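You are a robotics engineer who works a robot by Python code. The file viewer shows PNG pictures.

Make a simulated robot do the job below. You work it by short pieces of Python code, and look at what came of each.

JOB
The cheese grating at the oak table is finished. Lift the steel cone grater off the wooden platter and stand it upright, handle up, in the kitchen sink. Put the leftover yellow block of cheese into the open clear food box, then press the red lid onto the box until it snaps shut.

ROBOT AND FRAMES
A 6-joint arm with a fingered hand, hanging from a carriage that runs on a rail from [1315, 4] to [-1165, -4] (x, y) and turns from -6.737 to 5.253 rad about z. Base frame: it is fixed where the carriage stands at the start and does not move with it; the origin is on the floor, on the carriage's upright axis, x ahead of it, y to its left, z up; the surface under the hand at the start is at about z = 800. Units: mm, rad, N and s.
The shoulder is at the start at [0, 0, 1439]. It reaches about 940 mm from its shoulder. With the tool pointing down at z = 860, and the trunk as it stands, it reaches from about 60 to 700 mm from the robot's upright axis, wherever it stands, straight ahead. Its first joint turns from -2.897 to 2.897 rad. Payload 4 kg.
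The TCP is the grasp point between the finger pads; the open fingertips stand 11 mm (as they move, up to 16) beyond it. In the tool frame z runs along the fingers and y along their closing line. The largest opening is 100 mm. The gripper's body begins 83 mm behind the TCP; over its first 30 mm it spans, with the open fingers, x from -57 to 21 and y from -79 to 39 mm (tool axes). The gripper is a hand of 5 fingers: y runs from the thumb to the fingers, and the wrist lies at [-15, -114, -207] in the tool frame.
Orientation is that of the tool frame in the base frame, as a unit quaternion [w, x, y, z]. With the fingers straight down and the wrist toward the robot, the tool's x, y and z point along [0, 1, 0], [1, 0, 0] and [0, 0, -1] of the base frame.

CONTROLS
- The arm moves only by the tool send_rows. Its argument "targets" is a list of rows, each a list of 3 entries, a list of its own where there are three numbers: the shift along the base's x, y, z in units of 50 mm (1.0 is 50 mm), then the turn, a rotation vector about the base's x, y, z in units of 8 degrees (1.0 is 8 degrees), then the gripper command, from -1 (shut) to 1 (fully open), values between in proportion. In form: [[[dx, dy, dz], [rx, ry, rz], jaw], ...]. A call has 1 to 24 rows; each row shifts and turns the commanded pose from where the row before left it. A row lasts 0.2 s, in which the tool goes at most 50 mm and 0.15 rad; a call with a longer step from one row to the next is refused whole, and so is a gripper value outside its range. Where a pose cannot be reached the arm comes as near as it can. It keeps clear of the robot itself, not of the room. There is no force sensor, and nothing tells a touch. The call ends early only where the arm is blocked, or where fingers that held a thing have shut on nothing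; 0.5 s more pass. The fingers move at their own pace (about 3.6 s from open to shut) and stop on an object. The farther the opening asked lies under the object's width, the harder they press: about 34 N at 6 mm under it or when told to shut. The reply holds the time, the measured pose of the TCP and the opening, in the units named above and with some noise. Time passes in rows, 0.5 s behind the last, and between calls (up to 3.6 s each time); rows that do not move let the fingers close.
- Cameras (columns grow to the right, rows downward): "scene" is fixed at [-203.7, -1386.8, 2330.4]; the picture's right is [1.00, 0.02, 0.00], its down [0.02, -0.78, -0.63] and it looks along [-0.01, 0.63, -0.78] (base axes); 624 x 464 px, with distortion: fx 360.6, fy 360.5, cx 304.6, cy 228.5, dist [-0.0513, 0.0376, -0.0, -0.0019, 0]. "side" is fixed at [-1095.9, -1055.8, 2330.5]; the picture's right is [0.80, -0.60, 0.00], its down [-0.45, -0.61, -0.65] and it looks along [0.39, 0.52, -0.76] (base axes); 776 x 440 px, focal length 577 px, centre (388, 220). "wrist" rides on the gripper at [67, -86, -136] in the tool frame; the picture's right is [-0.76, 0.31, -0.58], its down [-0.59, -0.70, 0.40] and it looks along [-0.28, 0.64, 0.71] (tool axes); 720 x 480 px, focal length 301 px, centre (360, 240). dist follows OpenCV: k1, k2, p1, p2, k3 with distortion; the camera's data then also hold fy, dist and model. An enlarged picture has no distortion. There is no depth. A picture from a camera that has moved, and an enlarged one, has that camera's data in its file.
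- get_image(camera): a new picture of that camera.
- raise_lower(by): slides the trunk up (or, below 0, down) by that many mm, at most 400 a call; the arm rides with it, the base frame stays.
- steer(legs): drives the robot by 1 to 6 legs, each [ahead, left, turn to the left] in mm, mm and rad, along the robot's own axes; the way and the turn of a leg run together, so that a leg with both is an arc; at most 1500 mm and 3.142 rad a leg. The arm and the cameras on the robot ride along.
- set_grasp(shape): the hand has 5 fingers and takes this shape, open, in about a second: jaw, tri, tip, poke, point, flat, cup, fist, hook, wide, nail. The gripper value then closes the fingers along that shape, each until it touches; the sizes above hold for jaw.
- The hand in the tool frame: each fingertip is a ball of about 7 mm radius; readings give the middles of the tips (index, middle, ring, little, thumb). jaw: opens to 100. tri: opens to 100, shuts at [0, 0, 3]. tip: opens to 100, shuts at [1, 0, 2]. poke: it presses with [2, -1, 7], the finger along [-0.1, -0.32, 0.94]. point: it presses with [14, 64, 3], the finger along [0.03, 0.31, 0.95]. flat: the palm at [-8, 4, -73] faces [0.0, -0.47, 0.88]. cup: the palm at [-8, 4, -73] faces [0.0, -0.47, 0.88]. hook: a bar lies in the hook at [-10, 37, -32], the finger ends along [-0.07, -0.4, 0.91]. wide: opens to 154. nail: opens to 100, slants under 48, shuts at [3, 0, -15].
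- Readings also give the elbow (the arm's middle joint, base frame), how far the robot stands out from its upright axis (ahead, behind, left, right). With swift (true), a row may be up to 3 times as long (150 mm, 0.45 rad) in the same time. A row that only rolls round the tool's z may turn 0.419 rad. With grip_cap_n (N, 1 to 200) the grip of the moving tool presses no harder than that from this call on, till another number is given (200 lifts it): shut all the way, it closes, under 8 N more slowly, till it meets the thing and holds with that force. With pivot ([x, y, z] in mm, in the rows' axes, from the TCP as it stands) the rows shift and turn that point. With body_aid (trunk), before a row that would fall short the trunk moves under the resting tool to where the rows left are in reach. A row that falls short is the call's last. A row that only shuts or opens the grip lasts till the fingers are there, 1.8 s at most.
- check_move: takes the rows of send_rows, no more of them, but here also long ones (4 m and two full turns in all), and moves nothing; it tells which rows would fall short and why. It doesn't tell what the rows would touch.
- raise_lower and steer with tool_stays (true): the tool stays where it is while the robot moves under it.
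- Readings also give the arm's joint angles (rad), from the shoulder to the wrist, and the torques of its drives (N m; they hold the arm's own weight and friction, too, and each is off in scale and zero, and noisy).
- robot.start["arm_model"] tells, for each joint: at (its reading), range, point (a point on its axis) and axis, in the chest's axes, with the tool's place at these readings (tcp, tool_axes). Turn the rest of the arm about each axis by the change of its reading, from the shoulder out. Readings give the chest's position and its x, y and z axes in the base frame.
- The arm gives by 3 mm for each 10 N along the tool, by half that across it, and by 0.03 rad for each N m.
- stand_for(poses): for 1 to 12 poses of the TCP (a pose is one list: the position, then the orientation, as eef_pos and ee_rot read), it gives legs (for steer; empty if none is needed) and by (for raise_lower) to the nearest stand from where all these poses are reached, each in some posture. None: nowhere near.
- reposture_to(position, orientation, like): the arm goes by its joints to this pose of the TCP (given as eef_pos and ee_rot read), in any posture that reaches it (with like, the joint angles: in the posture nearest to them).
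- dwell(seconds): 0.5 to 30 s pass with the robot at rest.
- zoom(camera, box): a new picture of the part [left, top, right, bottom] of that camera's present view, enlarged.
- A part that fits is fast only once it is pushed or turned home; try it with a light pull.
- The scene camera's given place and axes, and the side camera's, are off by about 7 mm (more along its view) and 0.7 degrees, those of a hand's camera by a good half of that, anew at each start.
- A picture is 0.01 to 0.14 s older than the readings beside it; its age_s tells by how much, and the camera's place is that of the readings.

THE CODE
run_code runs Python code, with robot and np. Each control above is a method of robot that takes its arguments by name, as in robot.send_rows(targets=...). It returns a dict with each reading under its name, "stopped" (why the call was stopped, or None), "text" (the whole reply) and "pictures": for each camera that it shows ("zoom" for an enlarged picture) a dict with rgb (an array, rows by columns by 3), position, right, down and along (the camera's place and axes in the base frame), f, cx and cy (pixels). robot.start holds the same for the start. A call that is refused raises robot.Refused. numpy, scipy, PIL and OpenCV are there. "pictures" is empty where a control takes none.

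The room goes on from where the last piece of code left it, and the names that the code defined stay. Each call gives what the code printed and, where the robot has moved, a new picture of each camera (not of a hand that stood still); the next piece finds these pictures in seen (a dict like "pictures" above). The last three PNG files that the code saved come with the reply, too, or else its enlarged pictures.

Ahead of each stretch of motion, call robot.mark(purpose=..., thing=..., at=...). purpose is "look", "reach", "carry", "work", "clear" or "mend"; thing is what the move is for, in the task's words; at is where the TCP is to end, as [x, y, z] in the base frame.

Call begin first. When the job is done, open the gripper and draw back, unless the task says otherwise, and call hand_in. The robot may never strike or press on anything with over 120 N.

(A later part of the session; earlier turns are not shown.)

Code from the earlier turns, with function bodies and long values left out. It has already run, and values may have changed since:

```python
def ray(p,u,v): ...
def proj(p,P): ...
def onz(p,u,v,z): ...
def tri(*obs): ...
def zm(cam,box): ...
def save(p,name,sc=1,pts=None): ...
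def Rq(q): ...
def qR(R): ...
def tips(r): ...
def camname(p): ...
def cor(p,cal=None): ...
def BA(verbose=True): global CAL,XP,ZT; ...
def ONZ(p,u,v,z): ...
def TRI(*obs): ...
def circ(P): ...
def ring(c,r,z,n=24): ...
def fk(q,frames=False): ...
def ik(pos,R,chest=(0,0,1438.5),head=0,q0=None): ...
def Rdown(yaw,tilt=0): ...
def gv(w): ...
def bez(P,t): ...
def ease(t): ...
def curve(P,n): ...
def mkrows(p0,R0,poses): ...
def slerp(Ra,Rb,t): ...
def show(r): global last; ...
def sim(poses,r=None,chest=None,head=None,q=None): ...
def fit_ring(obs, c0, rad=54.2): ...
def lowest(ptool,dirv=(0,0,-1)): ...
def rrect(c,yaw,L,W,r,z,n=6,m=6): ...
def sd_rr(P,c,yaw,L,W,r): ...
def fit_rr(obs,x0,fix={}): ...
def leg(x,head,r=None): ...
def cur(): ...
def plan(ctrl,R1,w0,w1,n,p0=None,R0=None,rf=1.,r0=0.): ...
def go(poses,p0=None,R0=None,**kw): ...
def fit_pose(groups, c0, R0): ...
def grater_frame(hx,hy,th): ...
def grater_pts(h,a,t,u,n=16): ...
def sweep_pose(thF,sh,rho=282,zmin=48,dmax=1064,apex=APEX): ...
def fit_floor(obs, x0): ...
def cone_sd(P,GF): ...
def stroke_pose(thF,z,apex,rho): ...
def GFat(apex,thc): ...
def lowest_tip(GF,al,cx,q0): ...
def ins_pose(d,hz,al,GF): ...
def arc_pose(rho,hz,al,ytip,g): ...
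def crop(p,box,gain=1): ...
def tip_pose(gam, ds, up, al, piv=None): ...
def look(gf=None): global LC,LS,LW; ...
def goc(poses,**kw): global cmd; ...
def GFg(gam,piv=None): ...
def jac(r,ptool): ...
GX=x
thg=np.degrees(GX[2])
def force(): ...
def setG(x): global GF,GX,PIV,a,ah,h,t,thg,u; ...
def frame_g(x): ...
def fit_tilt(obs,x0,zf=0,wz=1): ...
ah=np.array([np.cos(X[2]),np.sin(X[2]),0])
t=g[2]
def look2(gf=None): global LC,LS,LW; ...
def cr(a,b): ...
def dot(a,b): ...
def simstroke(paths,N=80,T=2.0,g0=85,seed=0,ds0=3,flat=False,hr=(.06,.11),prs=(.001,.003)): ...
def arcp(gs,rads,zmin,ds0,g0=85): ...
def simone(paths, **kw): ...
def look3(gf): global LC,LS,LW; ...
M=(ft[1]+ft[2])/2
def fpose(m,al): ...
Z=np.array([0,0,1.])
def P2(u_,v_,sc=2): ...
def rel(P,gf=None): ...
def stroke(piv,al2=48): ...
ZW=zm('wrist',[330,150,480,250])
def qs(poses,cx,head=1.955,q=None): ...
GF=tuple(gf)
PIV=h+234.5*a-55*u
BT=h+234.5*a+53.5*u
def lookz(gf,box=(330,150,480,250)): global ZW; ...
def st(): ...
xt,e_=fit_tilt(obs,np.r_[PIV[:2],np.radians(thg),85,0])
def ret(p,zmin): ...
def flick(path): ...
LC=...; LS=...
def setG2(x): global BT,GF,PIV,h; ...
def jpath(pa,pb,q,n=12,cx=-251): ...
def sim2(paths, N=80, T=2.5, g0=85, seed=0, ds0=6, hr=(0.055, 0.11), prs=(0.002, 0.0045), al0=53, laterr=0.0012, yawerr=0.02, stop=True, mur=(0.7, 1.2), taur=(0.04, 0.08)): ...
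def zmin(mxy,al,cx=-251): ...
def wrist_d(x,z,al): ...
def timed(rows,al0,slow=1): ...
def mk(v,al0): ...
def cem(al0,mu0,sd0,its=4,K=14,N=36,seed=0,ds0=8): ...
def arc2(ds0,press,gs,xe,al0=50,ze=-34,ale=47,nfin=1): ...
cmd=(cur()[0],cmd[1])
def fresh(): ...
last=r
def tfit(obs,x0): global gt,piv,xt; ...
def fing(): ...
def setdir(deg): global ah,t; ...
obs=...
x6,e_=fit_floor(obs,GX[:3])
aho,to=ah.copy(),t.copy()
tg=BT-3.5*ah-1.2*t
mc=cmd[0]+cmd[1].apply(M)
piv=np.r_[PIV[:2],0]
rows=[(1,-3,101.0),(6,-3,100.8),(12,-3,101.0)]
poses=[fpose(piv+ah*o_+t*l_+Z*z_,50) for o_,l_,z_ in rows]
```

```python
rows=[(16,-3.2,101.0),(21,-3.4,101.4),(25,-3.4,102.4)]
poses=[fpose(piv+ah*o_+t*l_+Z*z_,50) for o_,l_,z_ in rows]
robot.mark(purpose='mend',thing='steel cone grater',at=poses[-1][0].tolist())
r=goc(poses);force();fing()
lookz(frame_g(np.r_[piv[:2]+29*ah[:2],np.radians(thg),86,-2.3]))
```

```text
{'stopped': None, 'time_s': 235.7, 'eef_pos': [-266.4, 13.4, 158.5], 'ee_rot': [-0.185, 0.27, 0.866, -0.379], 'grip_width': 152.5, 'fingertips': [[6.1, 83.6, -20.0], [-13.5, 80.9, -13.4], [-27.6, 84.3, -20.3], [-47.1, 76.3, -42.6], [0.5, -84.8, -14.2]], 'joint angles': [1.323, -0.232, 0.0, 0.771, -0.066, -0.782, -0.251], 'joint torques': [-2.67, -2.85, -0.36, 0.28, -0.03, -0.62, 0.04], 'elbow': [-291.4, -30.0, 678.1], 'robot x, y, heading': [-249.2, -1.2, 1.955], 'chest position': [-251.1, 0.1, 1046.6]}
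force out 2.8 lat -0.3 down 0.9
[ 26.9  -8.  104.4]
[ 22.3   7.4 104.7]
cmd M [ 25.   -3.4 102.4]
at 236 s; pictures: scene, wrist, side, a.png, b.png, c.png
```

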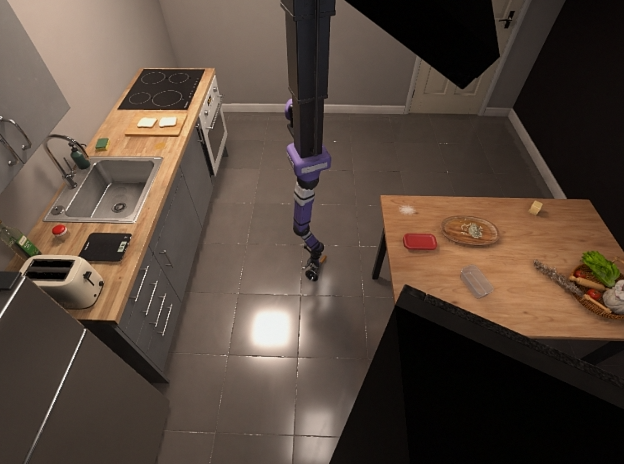

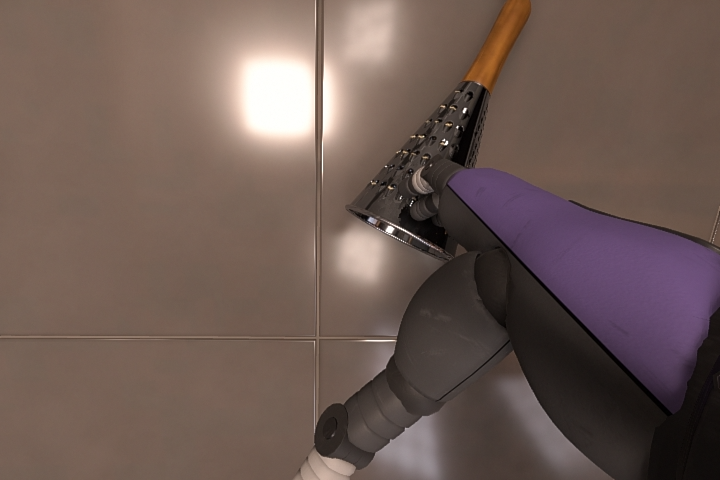

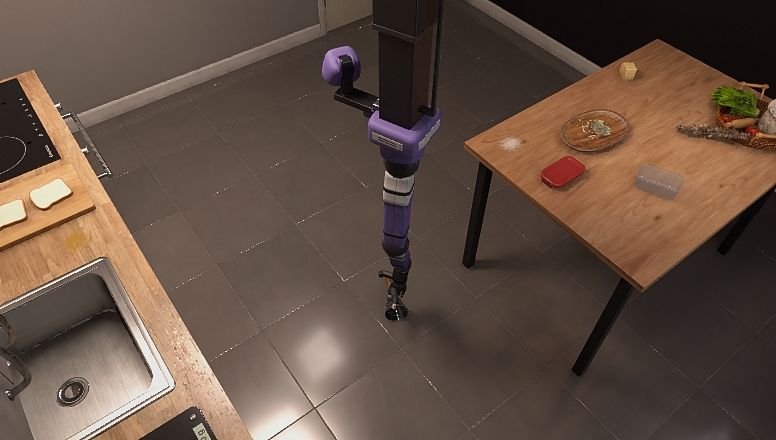

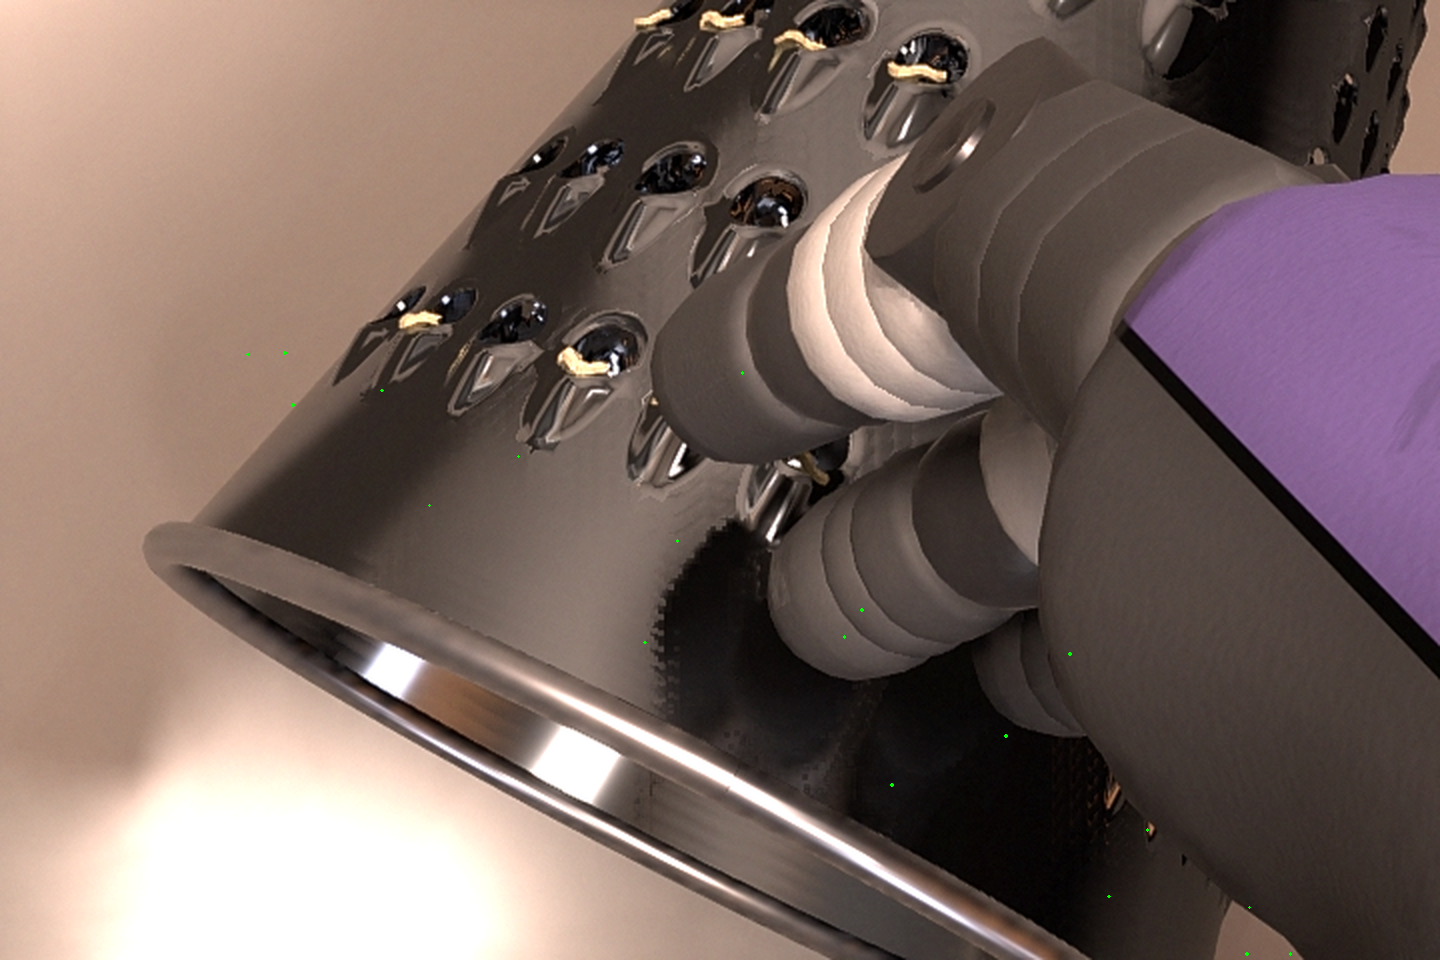

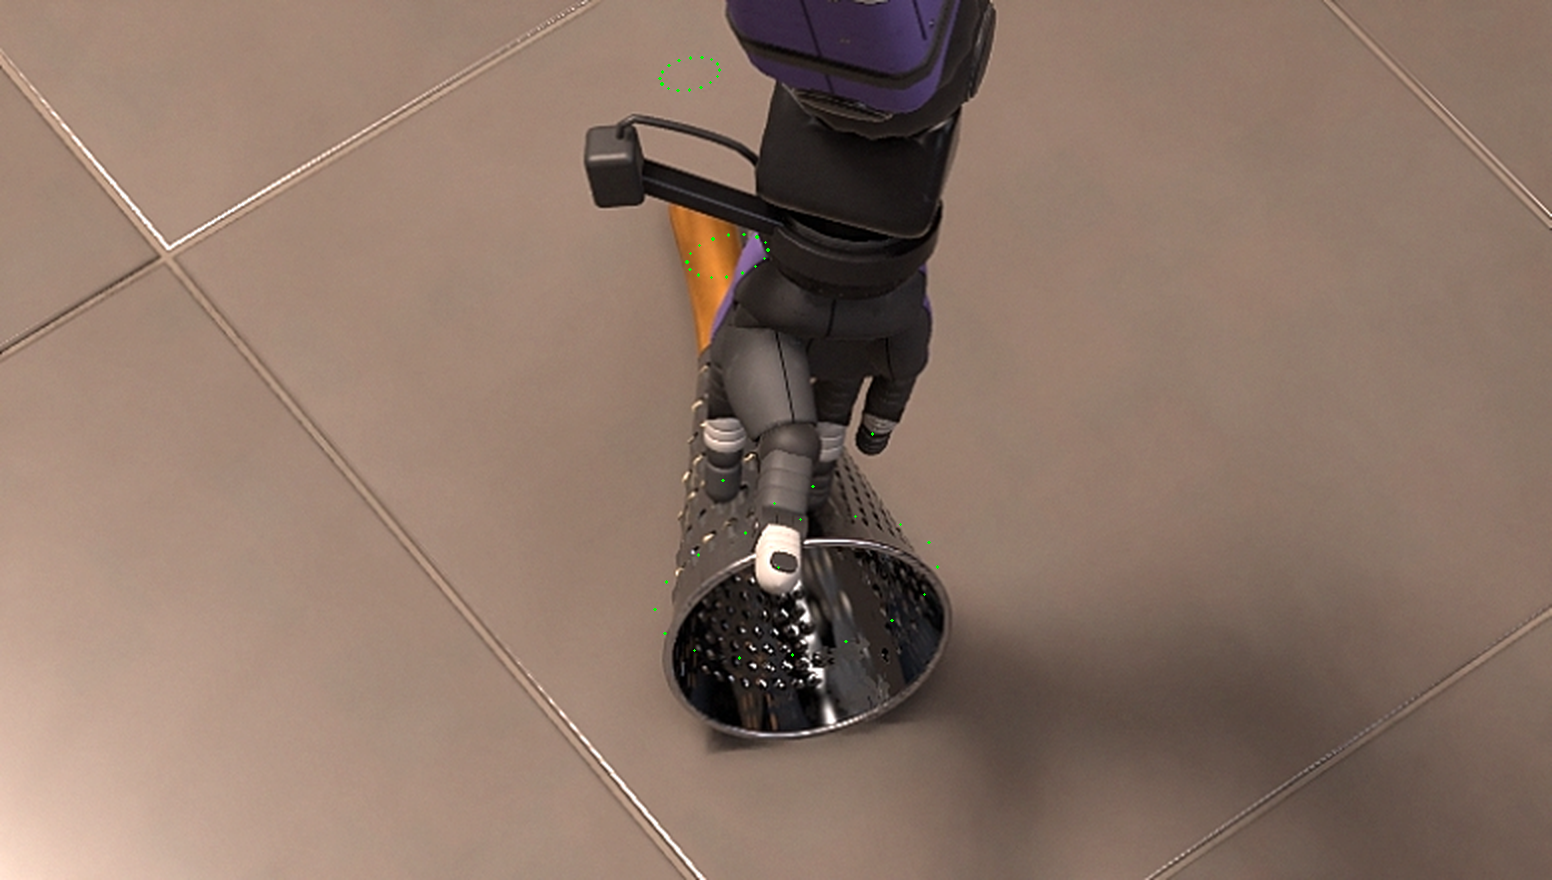

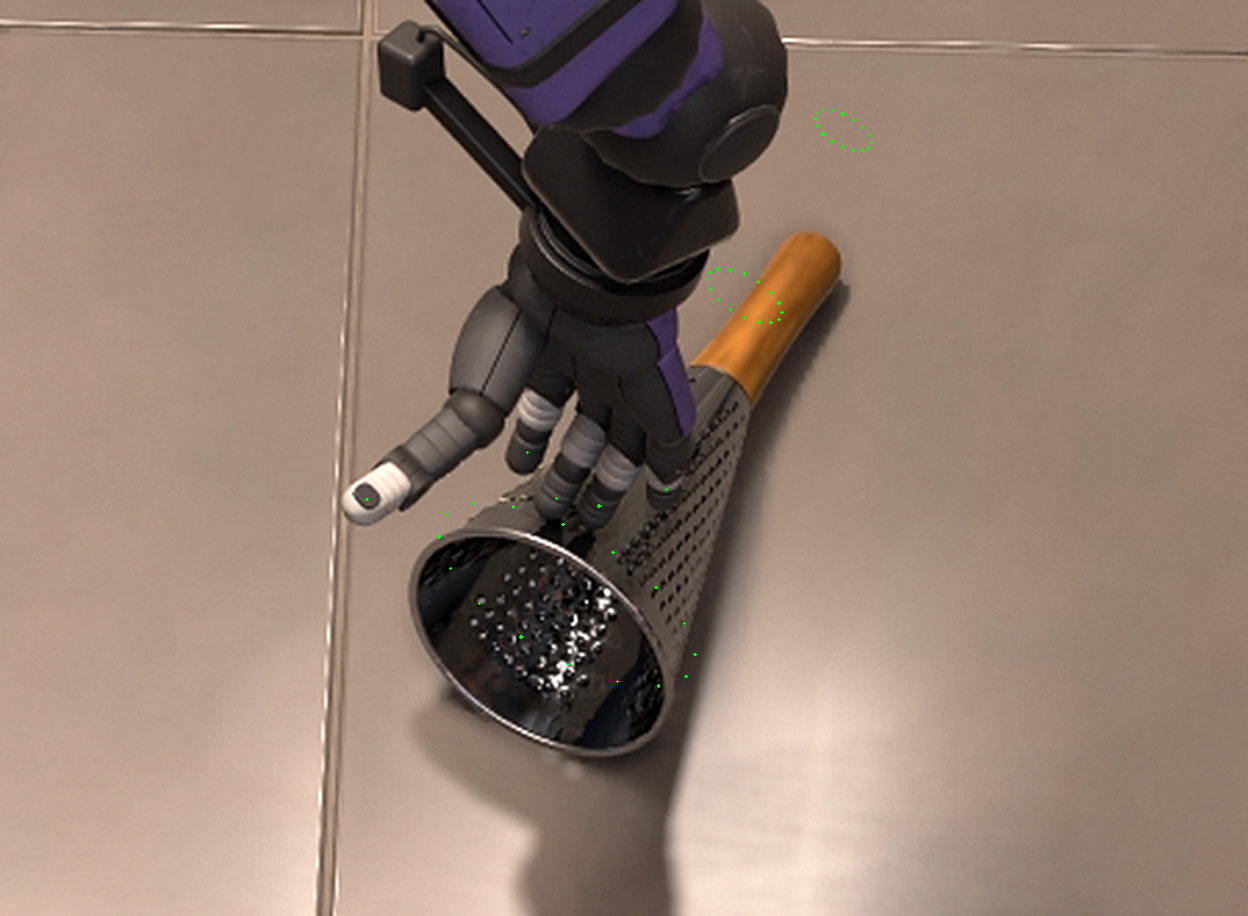

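```python
rows=[(24,-2,110),(30,-1,121),(48,0,122),(61,0,114),(61,0,104),(54,0,103),(42,0,103),(27,0,103),(12,0,103),(0,0,103),(-8,0,103),(-11,0,103),(-6,0,108),(-8,0,118),(-18,-1,120),(-22,-1.2,118)]
poses=[fpose(piv+ah*o_+t*l_+Z*z_,50) for o_,l_,z_ in rows]
robot.mark(purpose='mend',thing='steel cone grater',at=poses[-1][0].tolist())
r=goc(poses);fing()
lookz(frame_g(np.r_[piv[:2],np.radians(thg),100.2,-2.3]))
```

```text
{'stopped': None, 'time_s': 239.3, 'eef_pos': [-244.3, 52.9, 175.0], 'ee_rot': [-0.189, 0.271, 0.862, -0.386], 'grip_width': 153.3, 'fingertips': [[6.1, 83.6, -20.0], [-11.2, 84.7, -16.4], [-27.6, 84.3, -20.3], [-47.1, 76.3, -42.6], [0.5, -84.8, -14.2]], 'joint angles': [1.201, -0.185, 0.0, 0.824, -0.117, -0.888, -0.087], 'joint torques': [-1.73, -0.93, -0.55, 1.97, -0.49, -0.24, -0.08], 'elbow': [-270.9, -22.4, 677.3], 'robot x, y, heading': [-249.1, -1.2, 1.955], 'chest position': [-251.1, -0.0, 1046.6]}
[-22.4  -7.3 119.1]
[-21.8   9.5 119.9]
cmd M [-22.   -1.2 118. ]
at 239 s; pictures: scene, wrist, side, a.png, b.png, c.png
```

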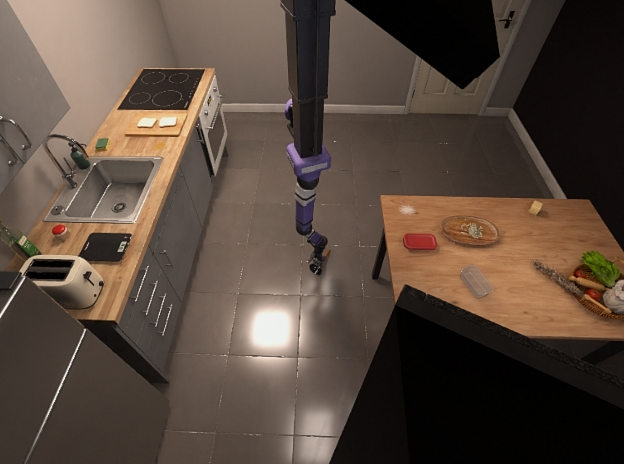

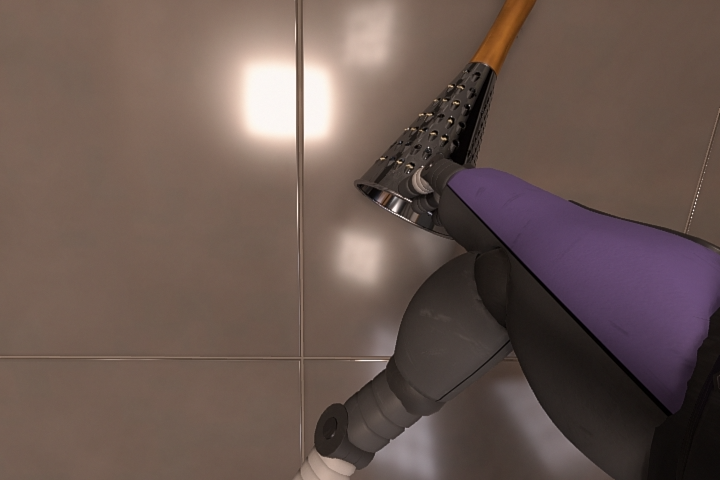

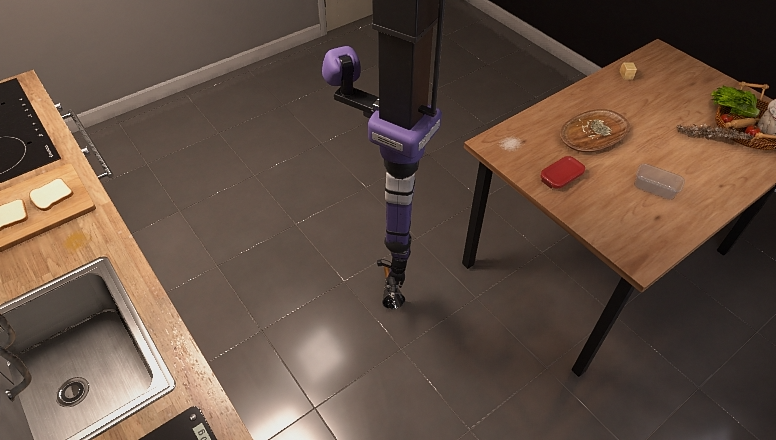

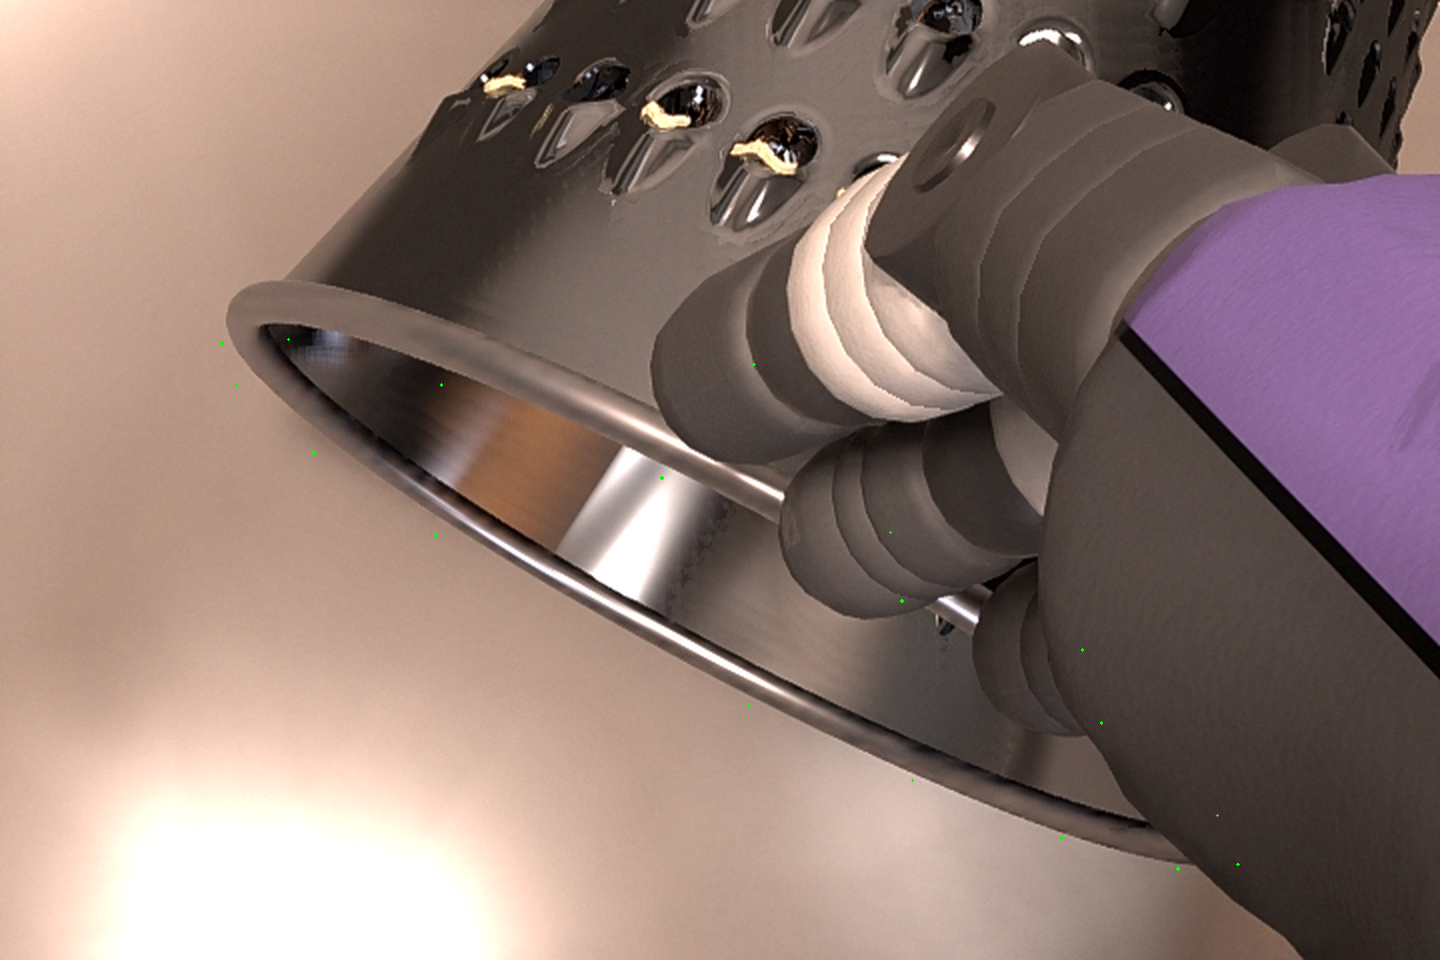

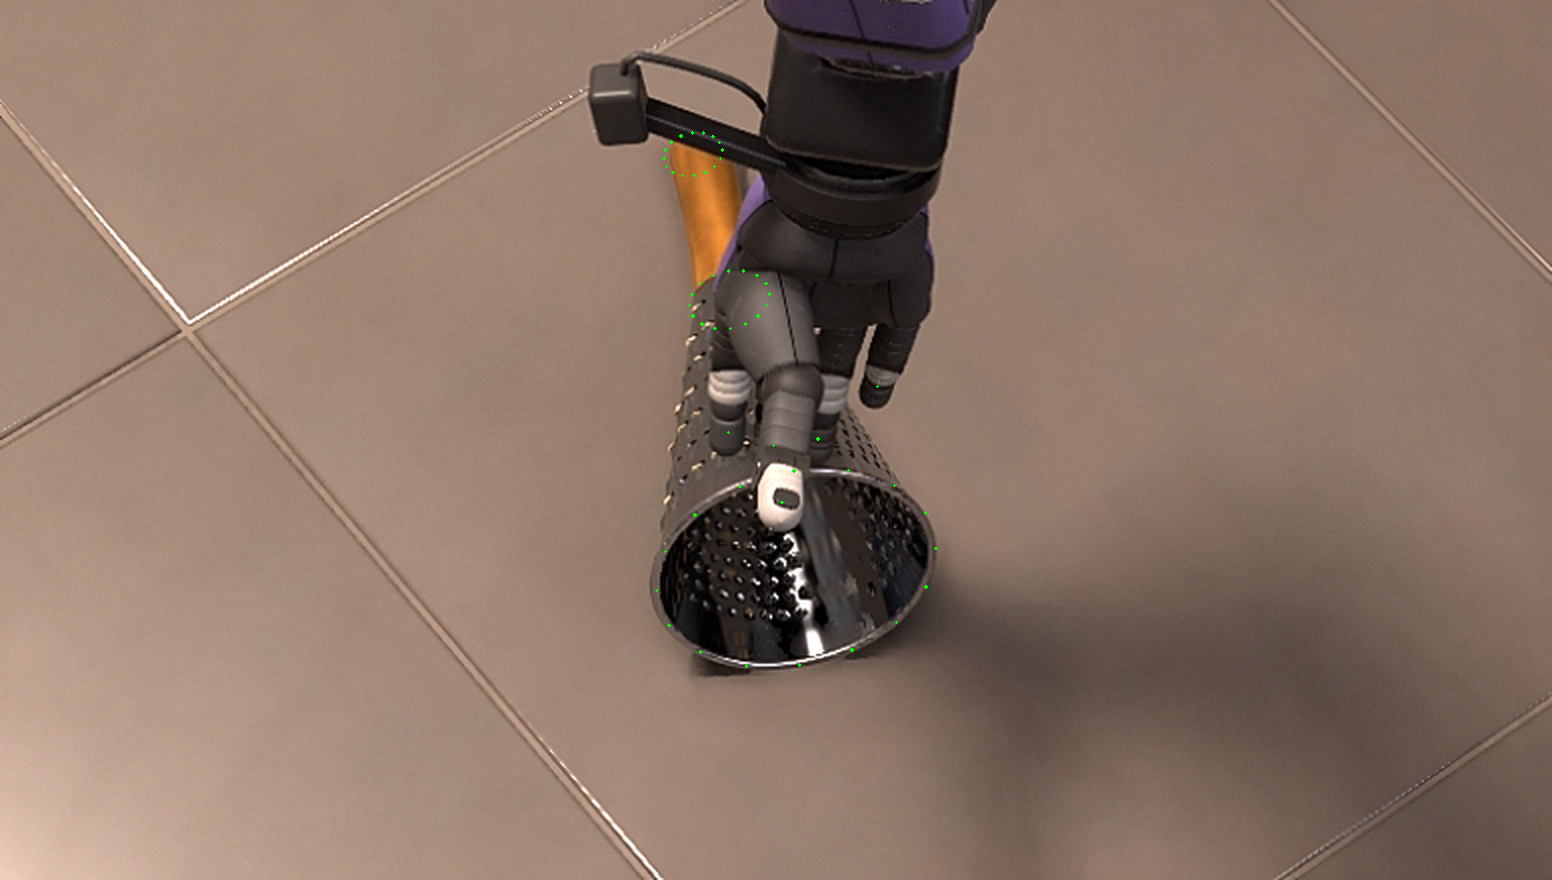

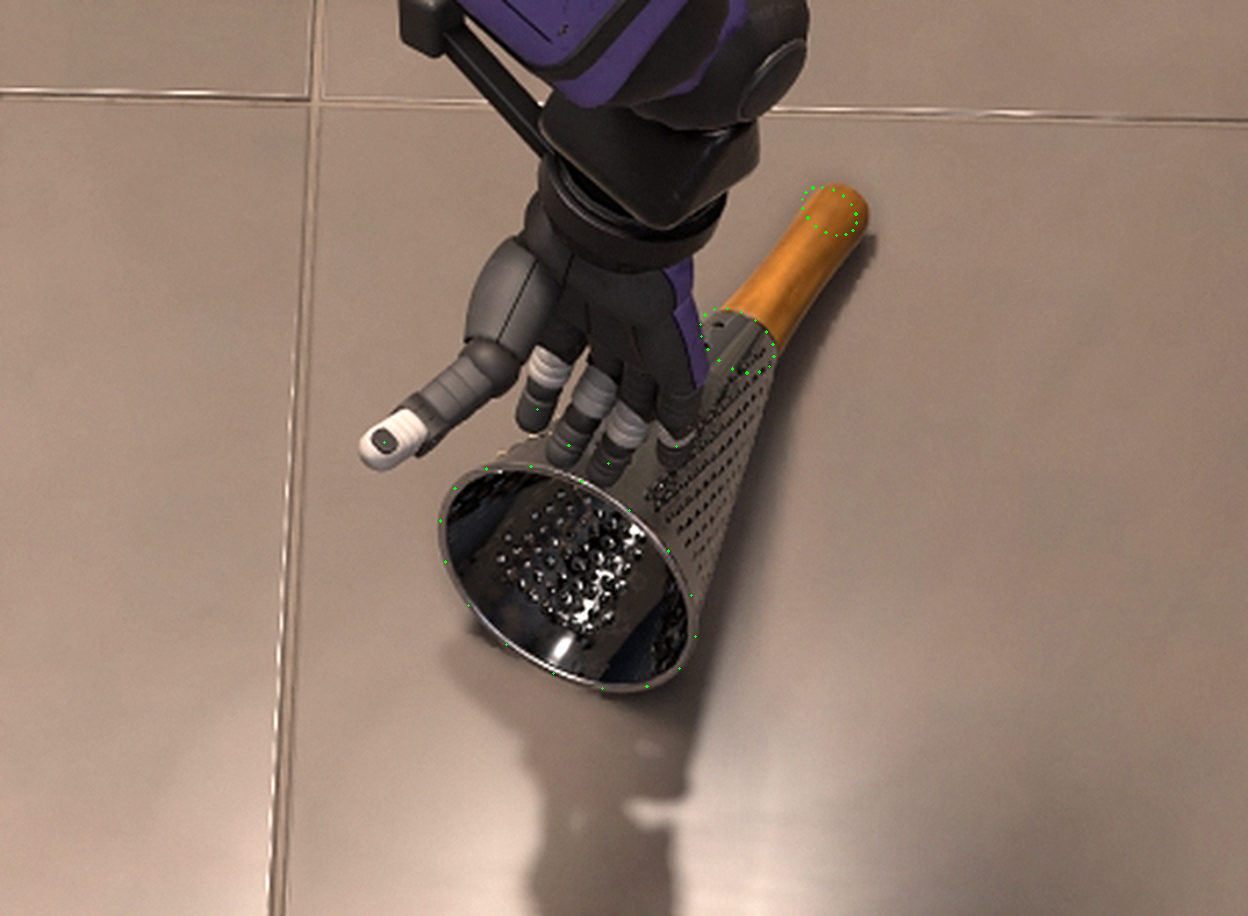

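```python
rows=[(-23.5,-1.2,111.5),(-22.5,-2,107),(-19,-2.6,104.5),(-13,-2.8,104.1),(-7,-2.8,104.2),(-2,-2.8,104.6),(2,-2.6,105.4)]
poses=[fpose(piv+ah*o_+t*l_+Z*z_,50) for o_,l_,z_ in rows]
robot.mark(purpose='mend',thing='steel cone grater',at=poses[-1][0].tolist())
r=goc(poses);force();fing()
lookz(frame_g(np.r_[piv[:2],np.radians(thg),84,-2.3]))
```

```text
{'stopped': None, 'time_s': 241.2, 'eef_pos': [-249.4, 43.1, 163.4], 'ee_rot': [-0.178, 0.269, 0.875, -0.361], 'grip_width': 153.4, 'fingertips': [[6.1, 83.6, -20.0], [-10.0, 83.0, -15.8], [-27.6, 84.3, -20.3], [-47.1, 76.3, -42.6], [0.5, -84.8, -14.2]], 'joint angles': [1.262, -0.22, 0.0, 0.813, -0.101, -0.791, -0.176], 'joint torques': [-2.23, -7.11, -0.26, -2.55, 1.07, -1.18, 0.2], 'elbow': [-282.5, -27.4, 679.6], 'robot x, y, heading': [-249.2, -1.2, 1.955], 'chest position': [-250.1, 0.4, 1047.8]}
force out 7.4 lat 1.4 down 7.8
[-13.3  -8.9 112.5]
[-14.2   9.3 112.6]
cmd M [  2.   -2.6 105.4]
at 242 s; pictures: scene, wrist, side, a.png, b.png, c.png
```

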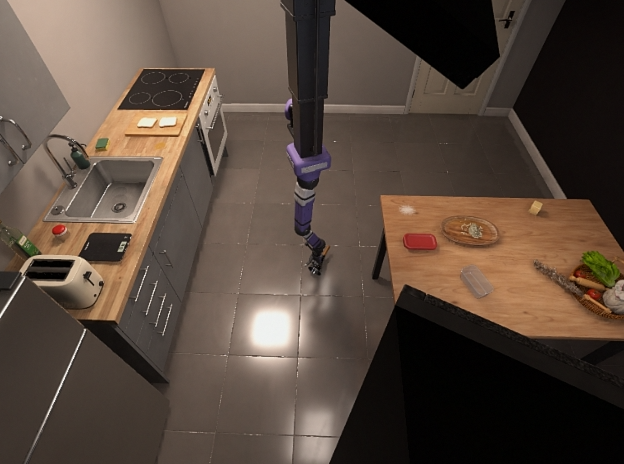

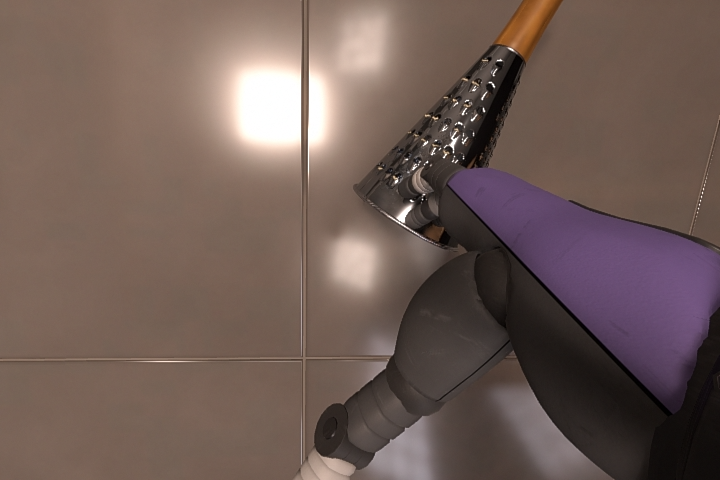

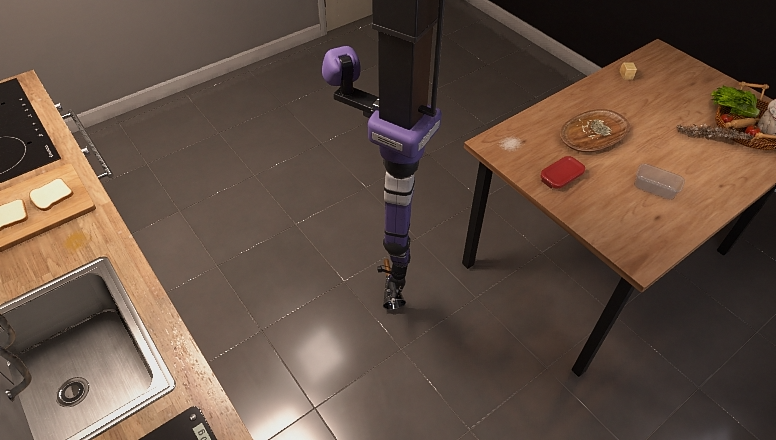

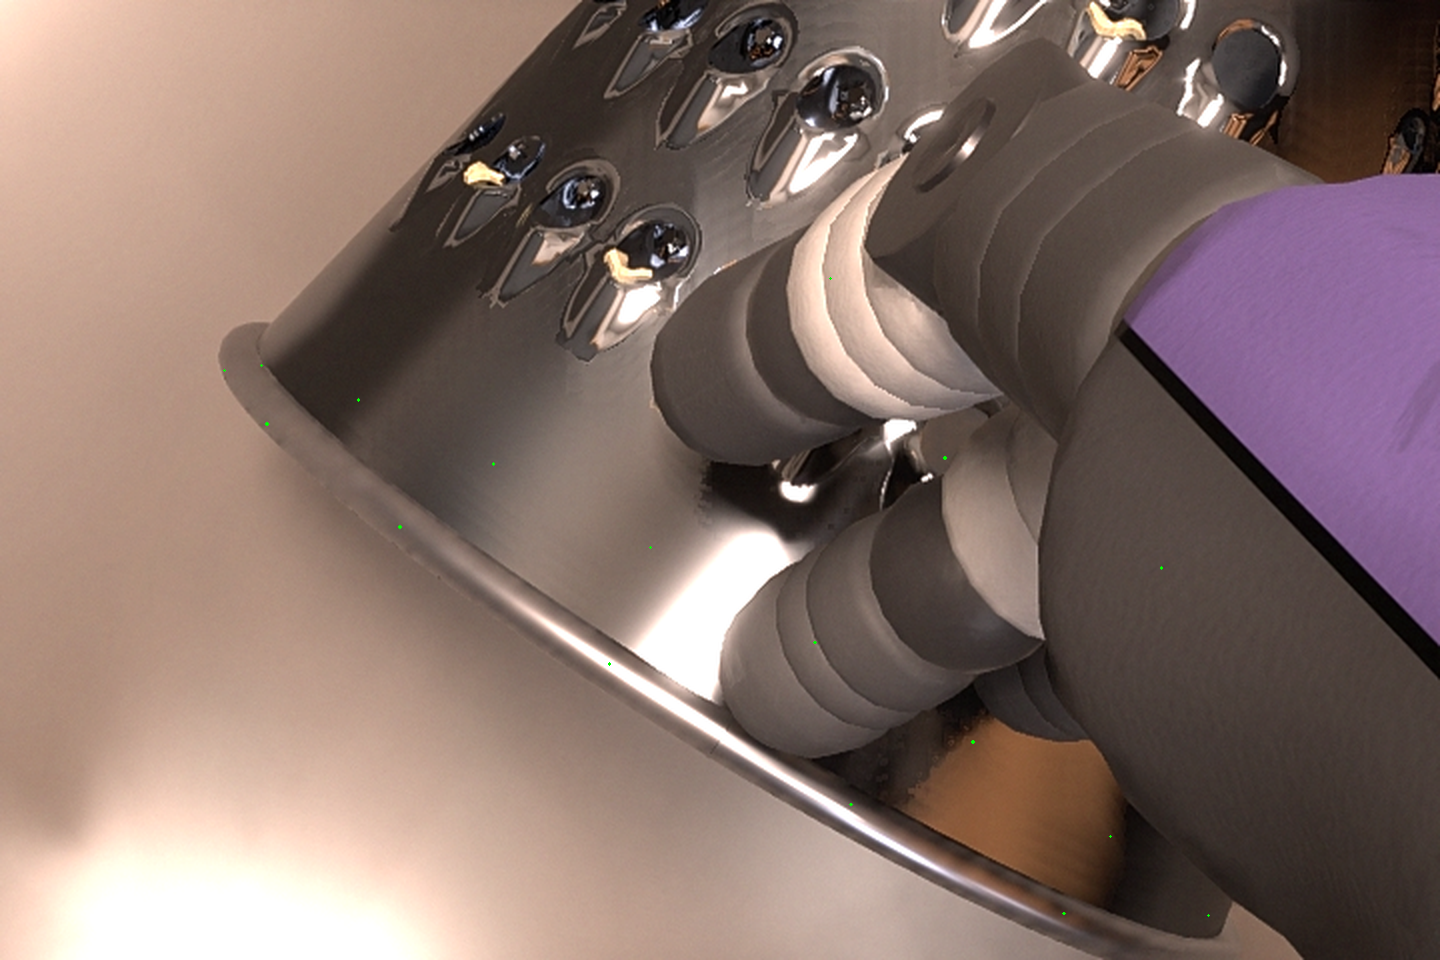

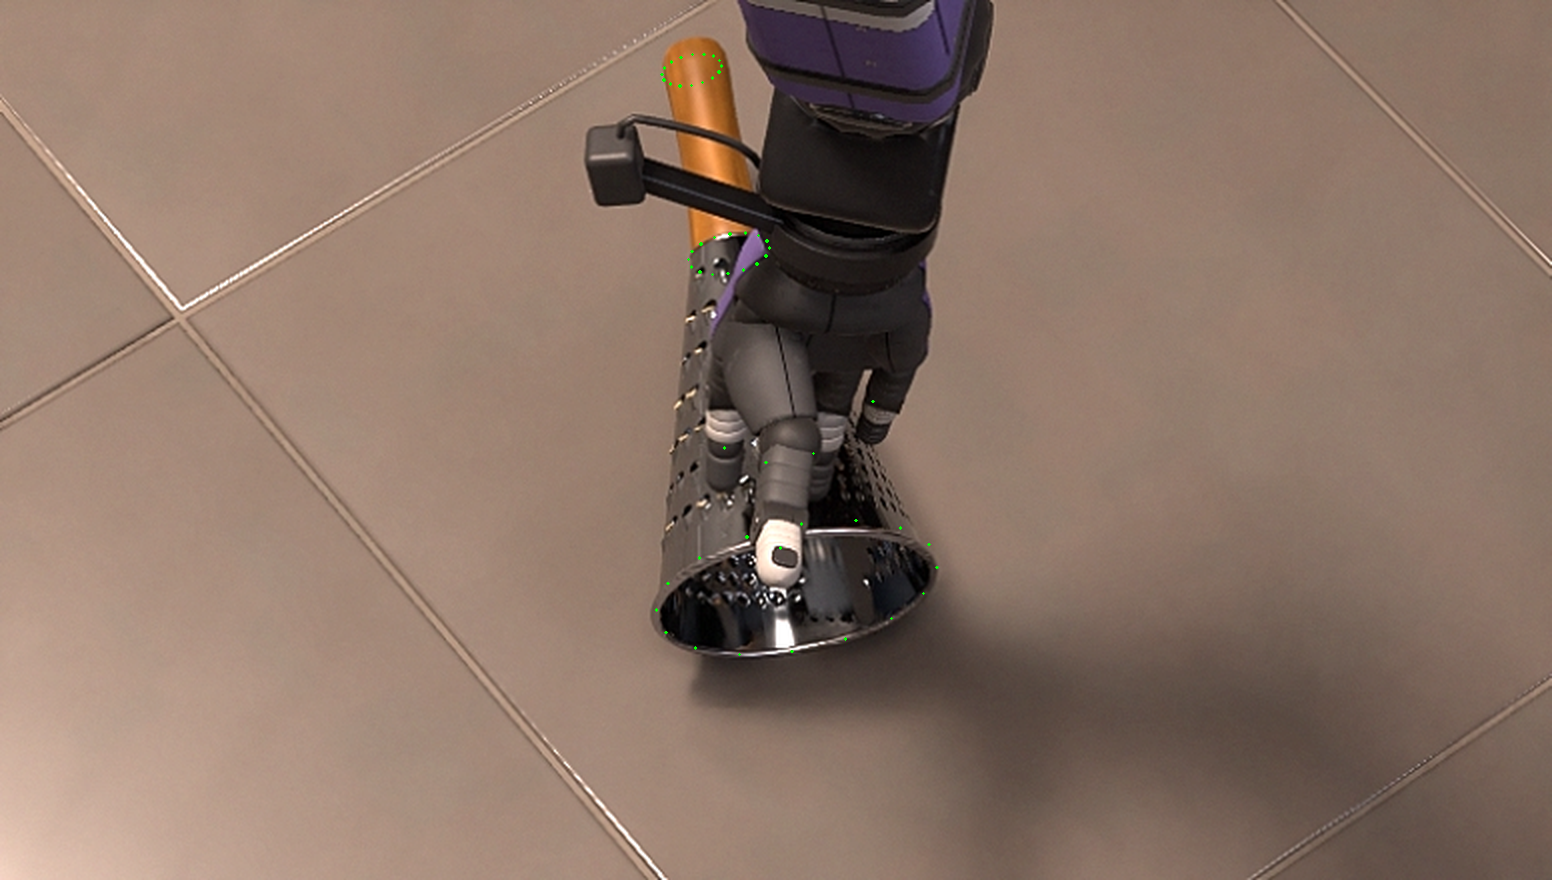

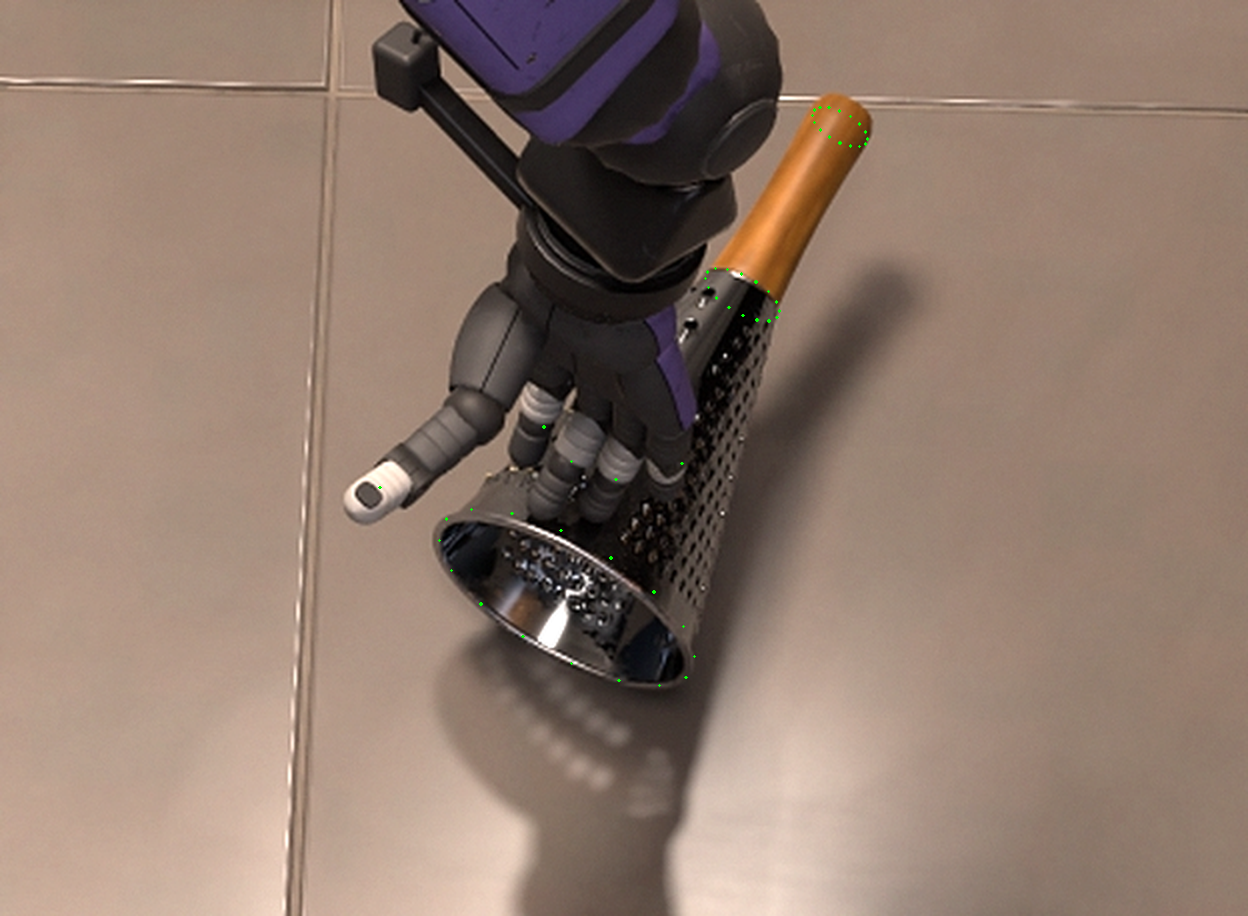

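```python
obs=[(ZW,'rim',*P2(*p)) for p in [(240,358),(350,487),(520,607),(700,722),(900,838),(1100,933)]]
obs+=[(LW,'collar',510,57)]
obs+=[(LS,'rim',*P2(*p)) for p in [(654,612),(760,654),(935,568),(850,531),(700,561),(880,624)]]+[(LS,'end',*P2(694,55))]
obs+=[(LC,'rim',*P2(*p)) for p in [(436,538),(480,517),(692,665),(645,686),(520,636),(620,571)]]+[(LC,'end',*P2(844,115)),(LC,'collar',*P2(746,288))]
tfit(obs,np.r_[piv[:2],np.radians(thg),82,-2.3])
setdir(np.degrees(xt[2]));fing()
rows=[(7,-2.8,106.8),(13,-3,107.4),(18,-2.8,107.4),(22,-2.5,107.2),(25,-2.2,107.0),(27,-2,106.9),(27.5,-2,107.0)]
poses=[fpose(piv+ah*o_+t*l_+Z*z_,50) for o_,l_,z_ in rows]
if abs(xt[3]-83)<4 and np.linalg.norm(poses[0][0]-cmd[0])<12:
    robot.mark(purpose='mend',thing='steel cone grater',at=poses[-1][0].tolist())
    r=goc(poses);force();fing()
    lookz(frame_g(np.r_[xt[:3],69,xt[4]]))
```

```text
[-201.674   80.277   -2.046   82.31    -2.016] -117.20793142623326 1.3
[[ 33.1 -24.6  59.9]
 [ 26.5  -9.7  56.5]
 [ 27.5   8.4  56.4]
 [ 36.9  31.8  73.9]]
[-11.6  -9.6 112.5]
[-12.5   8.6 112.6]
cmd M [  3.8  -3.3 105.4]
[-11.5  -9.7 112.5]
[-12.5   8.4 112.6]
cmd M [  3.8  -3.2 105.4]
{'stopped': None, 'time_s': 243.6, 'eef_pos': [-266.2, 12.2, 163.6], 'ee_rot': [-0.184, 0.27, 0.866, -0.38], 'grip_width': 152.6, 'fingertips': [[6.1, 83.6, -20.0], [-14.5, 79.7, -13.8], [-27.3, 84.3, -19.8], [-47.1, 76.3, -42.6], [0.5, -84.8, -14.2]], 'joint angles': [1.33, -0.25, 0.0, 0.813, -0.063, -0.806, -0.26], 'joint torques': [-2.44, -2.21, -0.4, 0.97, -0.09, -0.27, 0.04], 'elbow': [-299.6, -34.1, 677.8], 'robot x, y, heading': [-249.2, -1.2, 1.955], 'chest position': [-251.1, -2.9, 1047.2]}
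force out 2.3 lat 0.1 down -1.0
[ 30.5  -6.6 110.5]
[ 25.3   7.3 109.5]
cmd M [ 27.5  -2.  107. ]
at 244 s; pictures: scene, wrist, side, a.png, b.png, c.png
```

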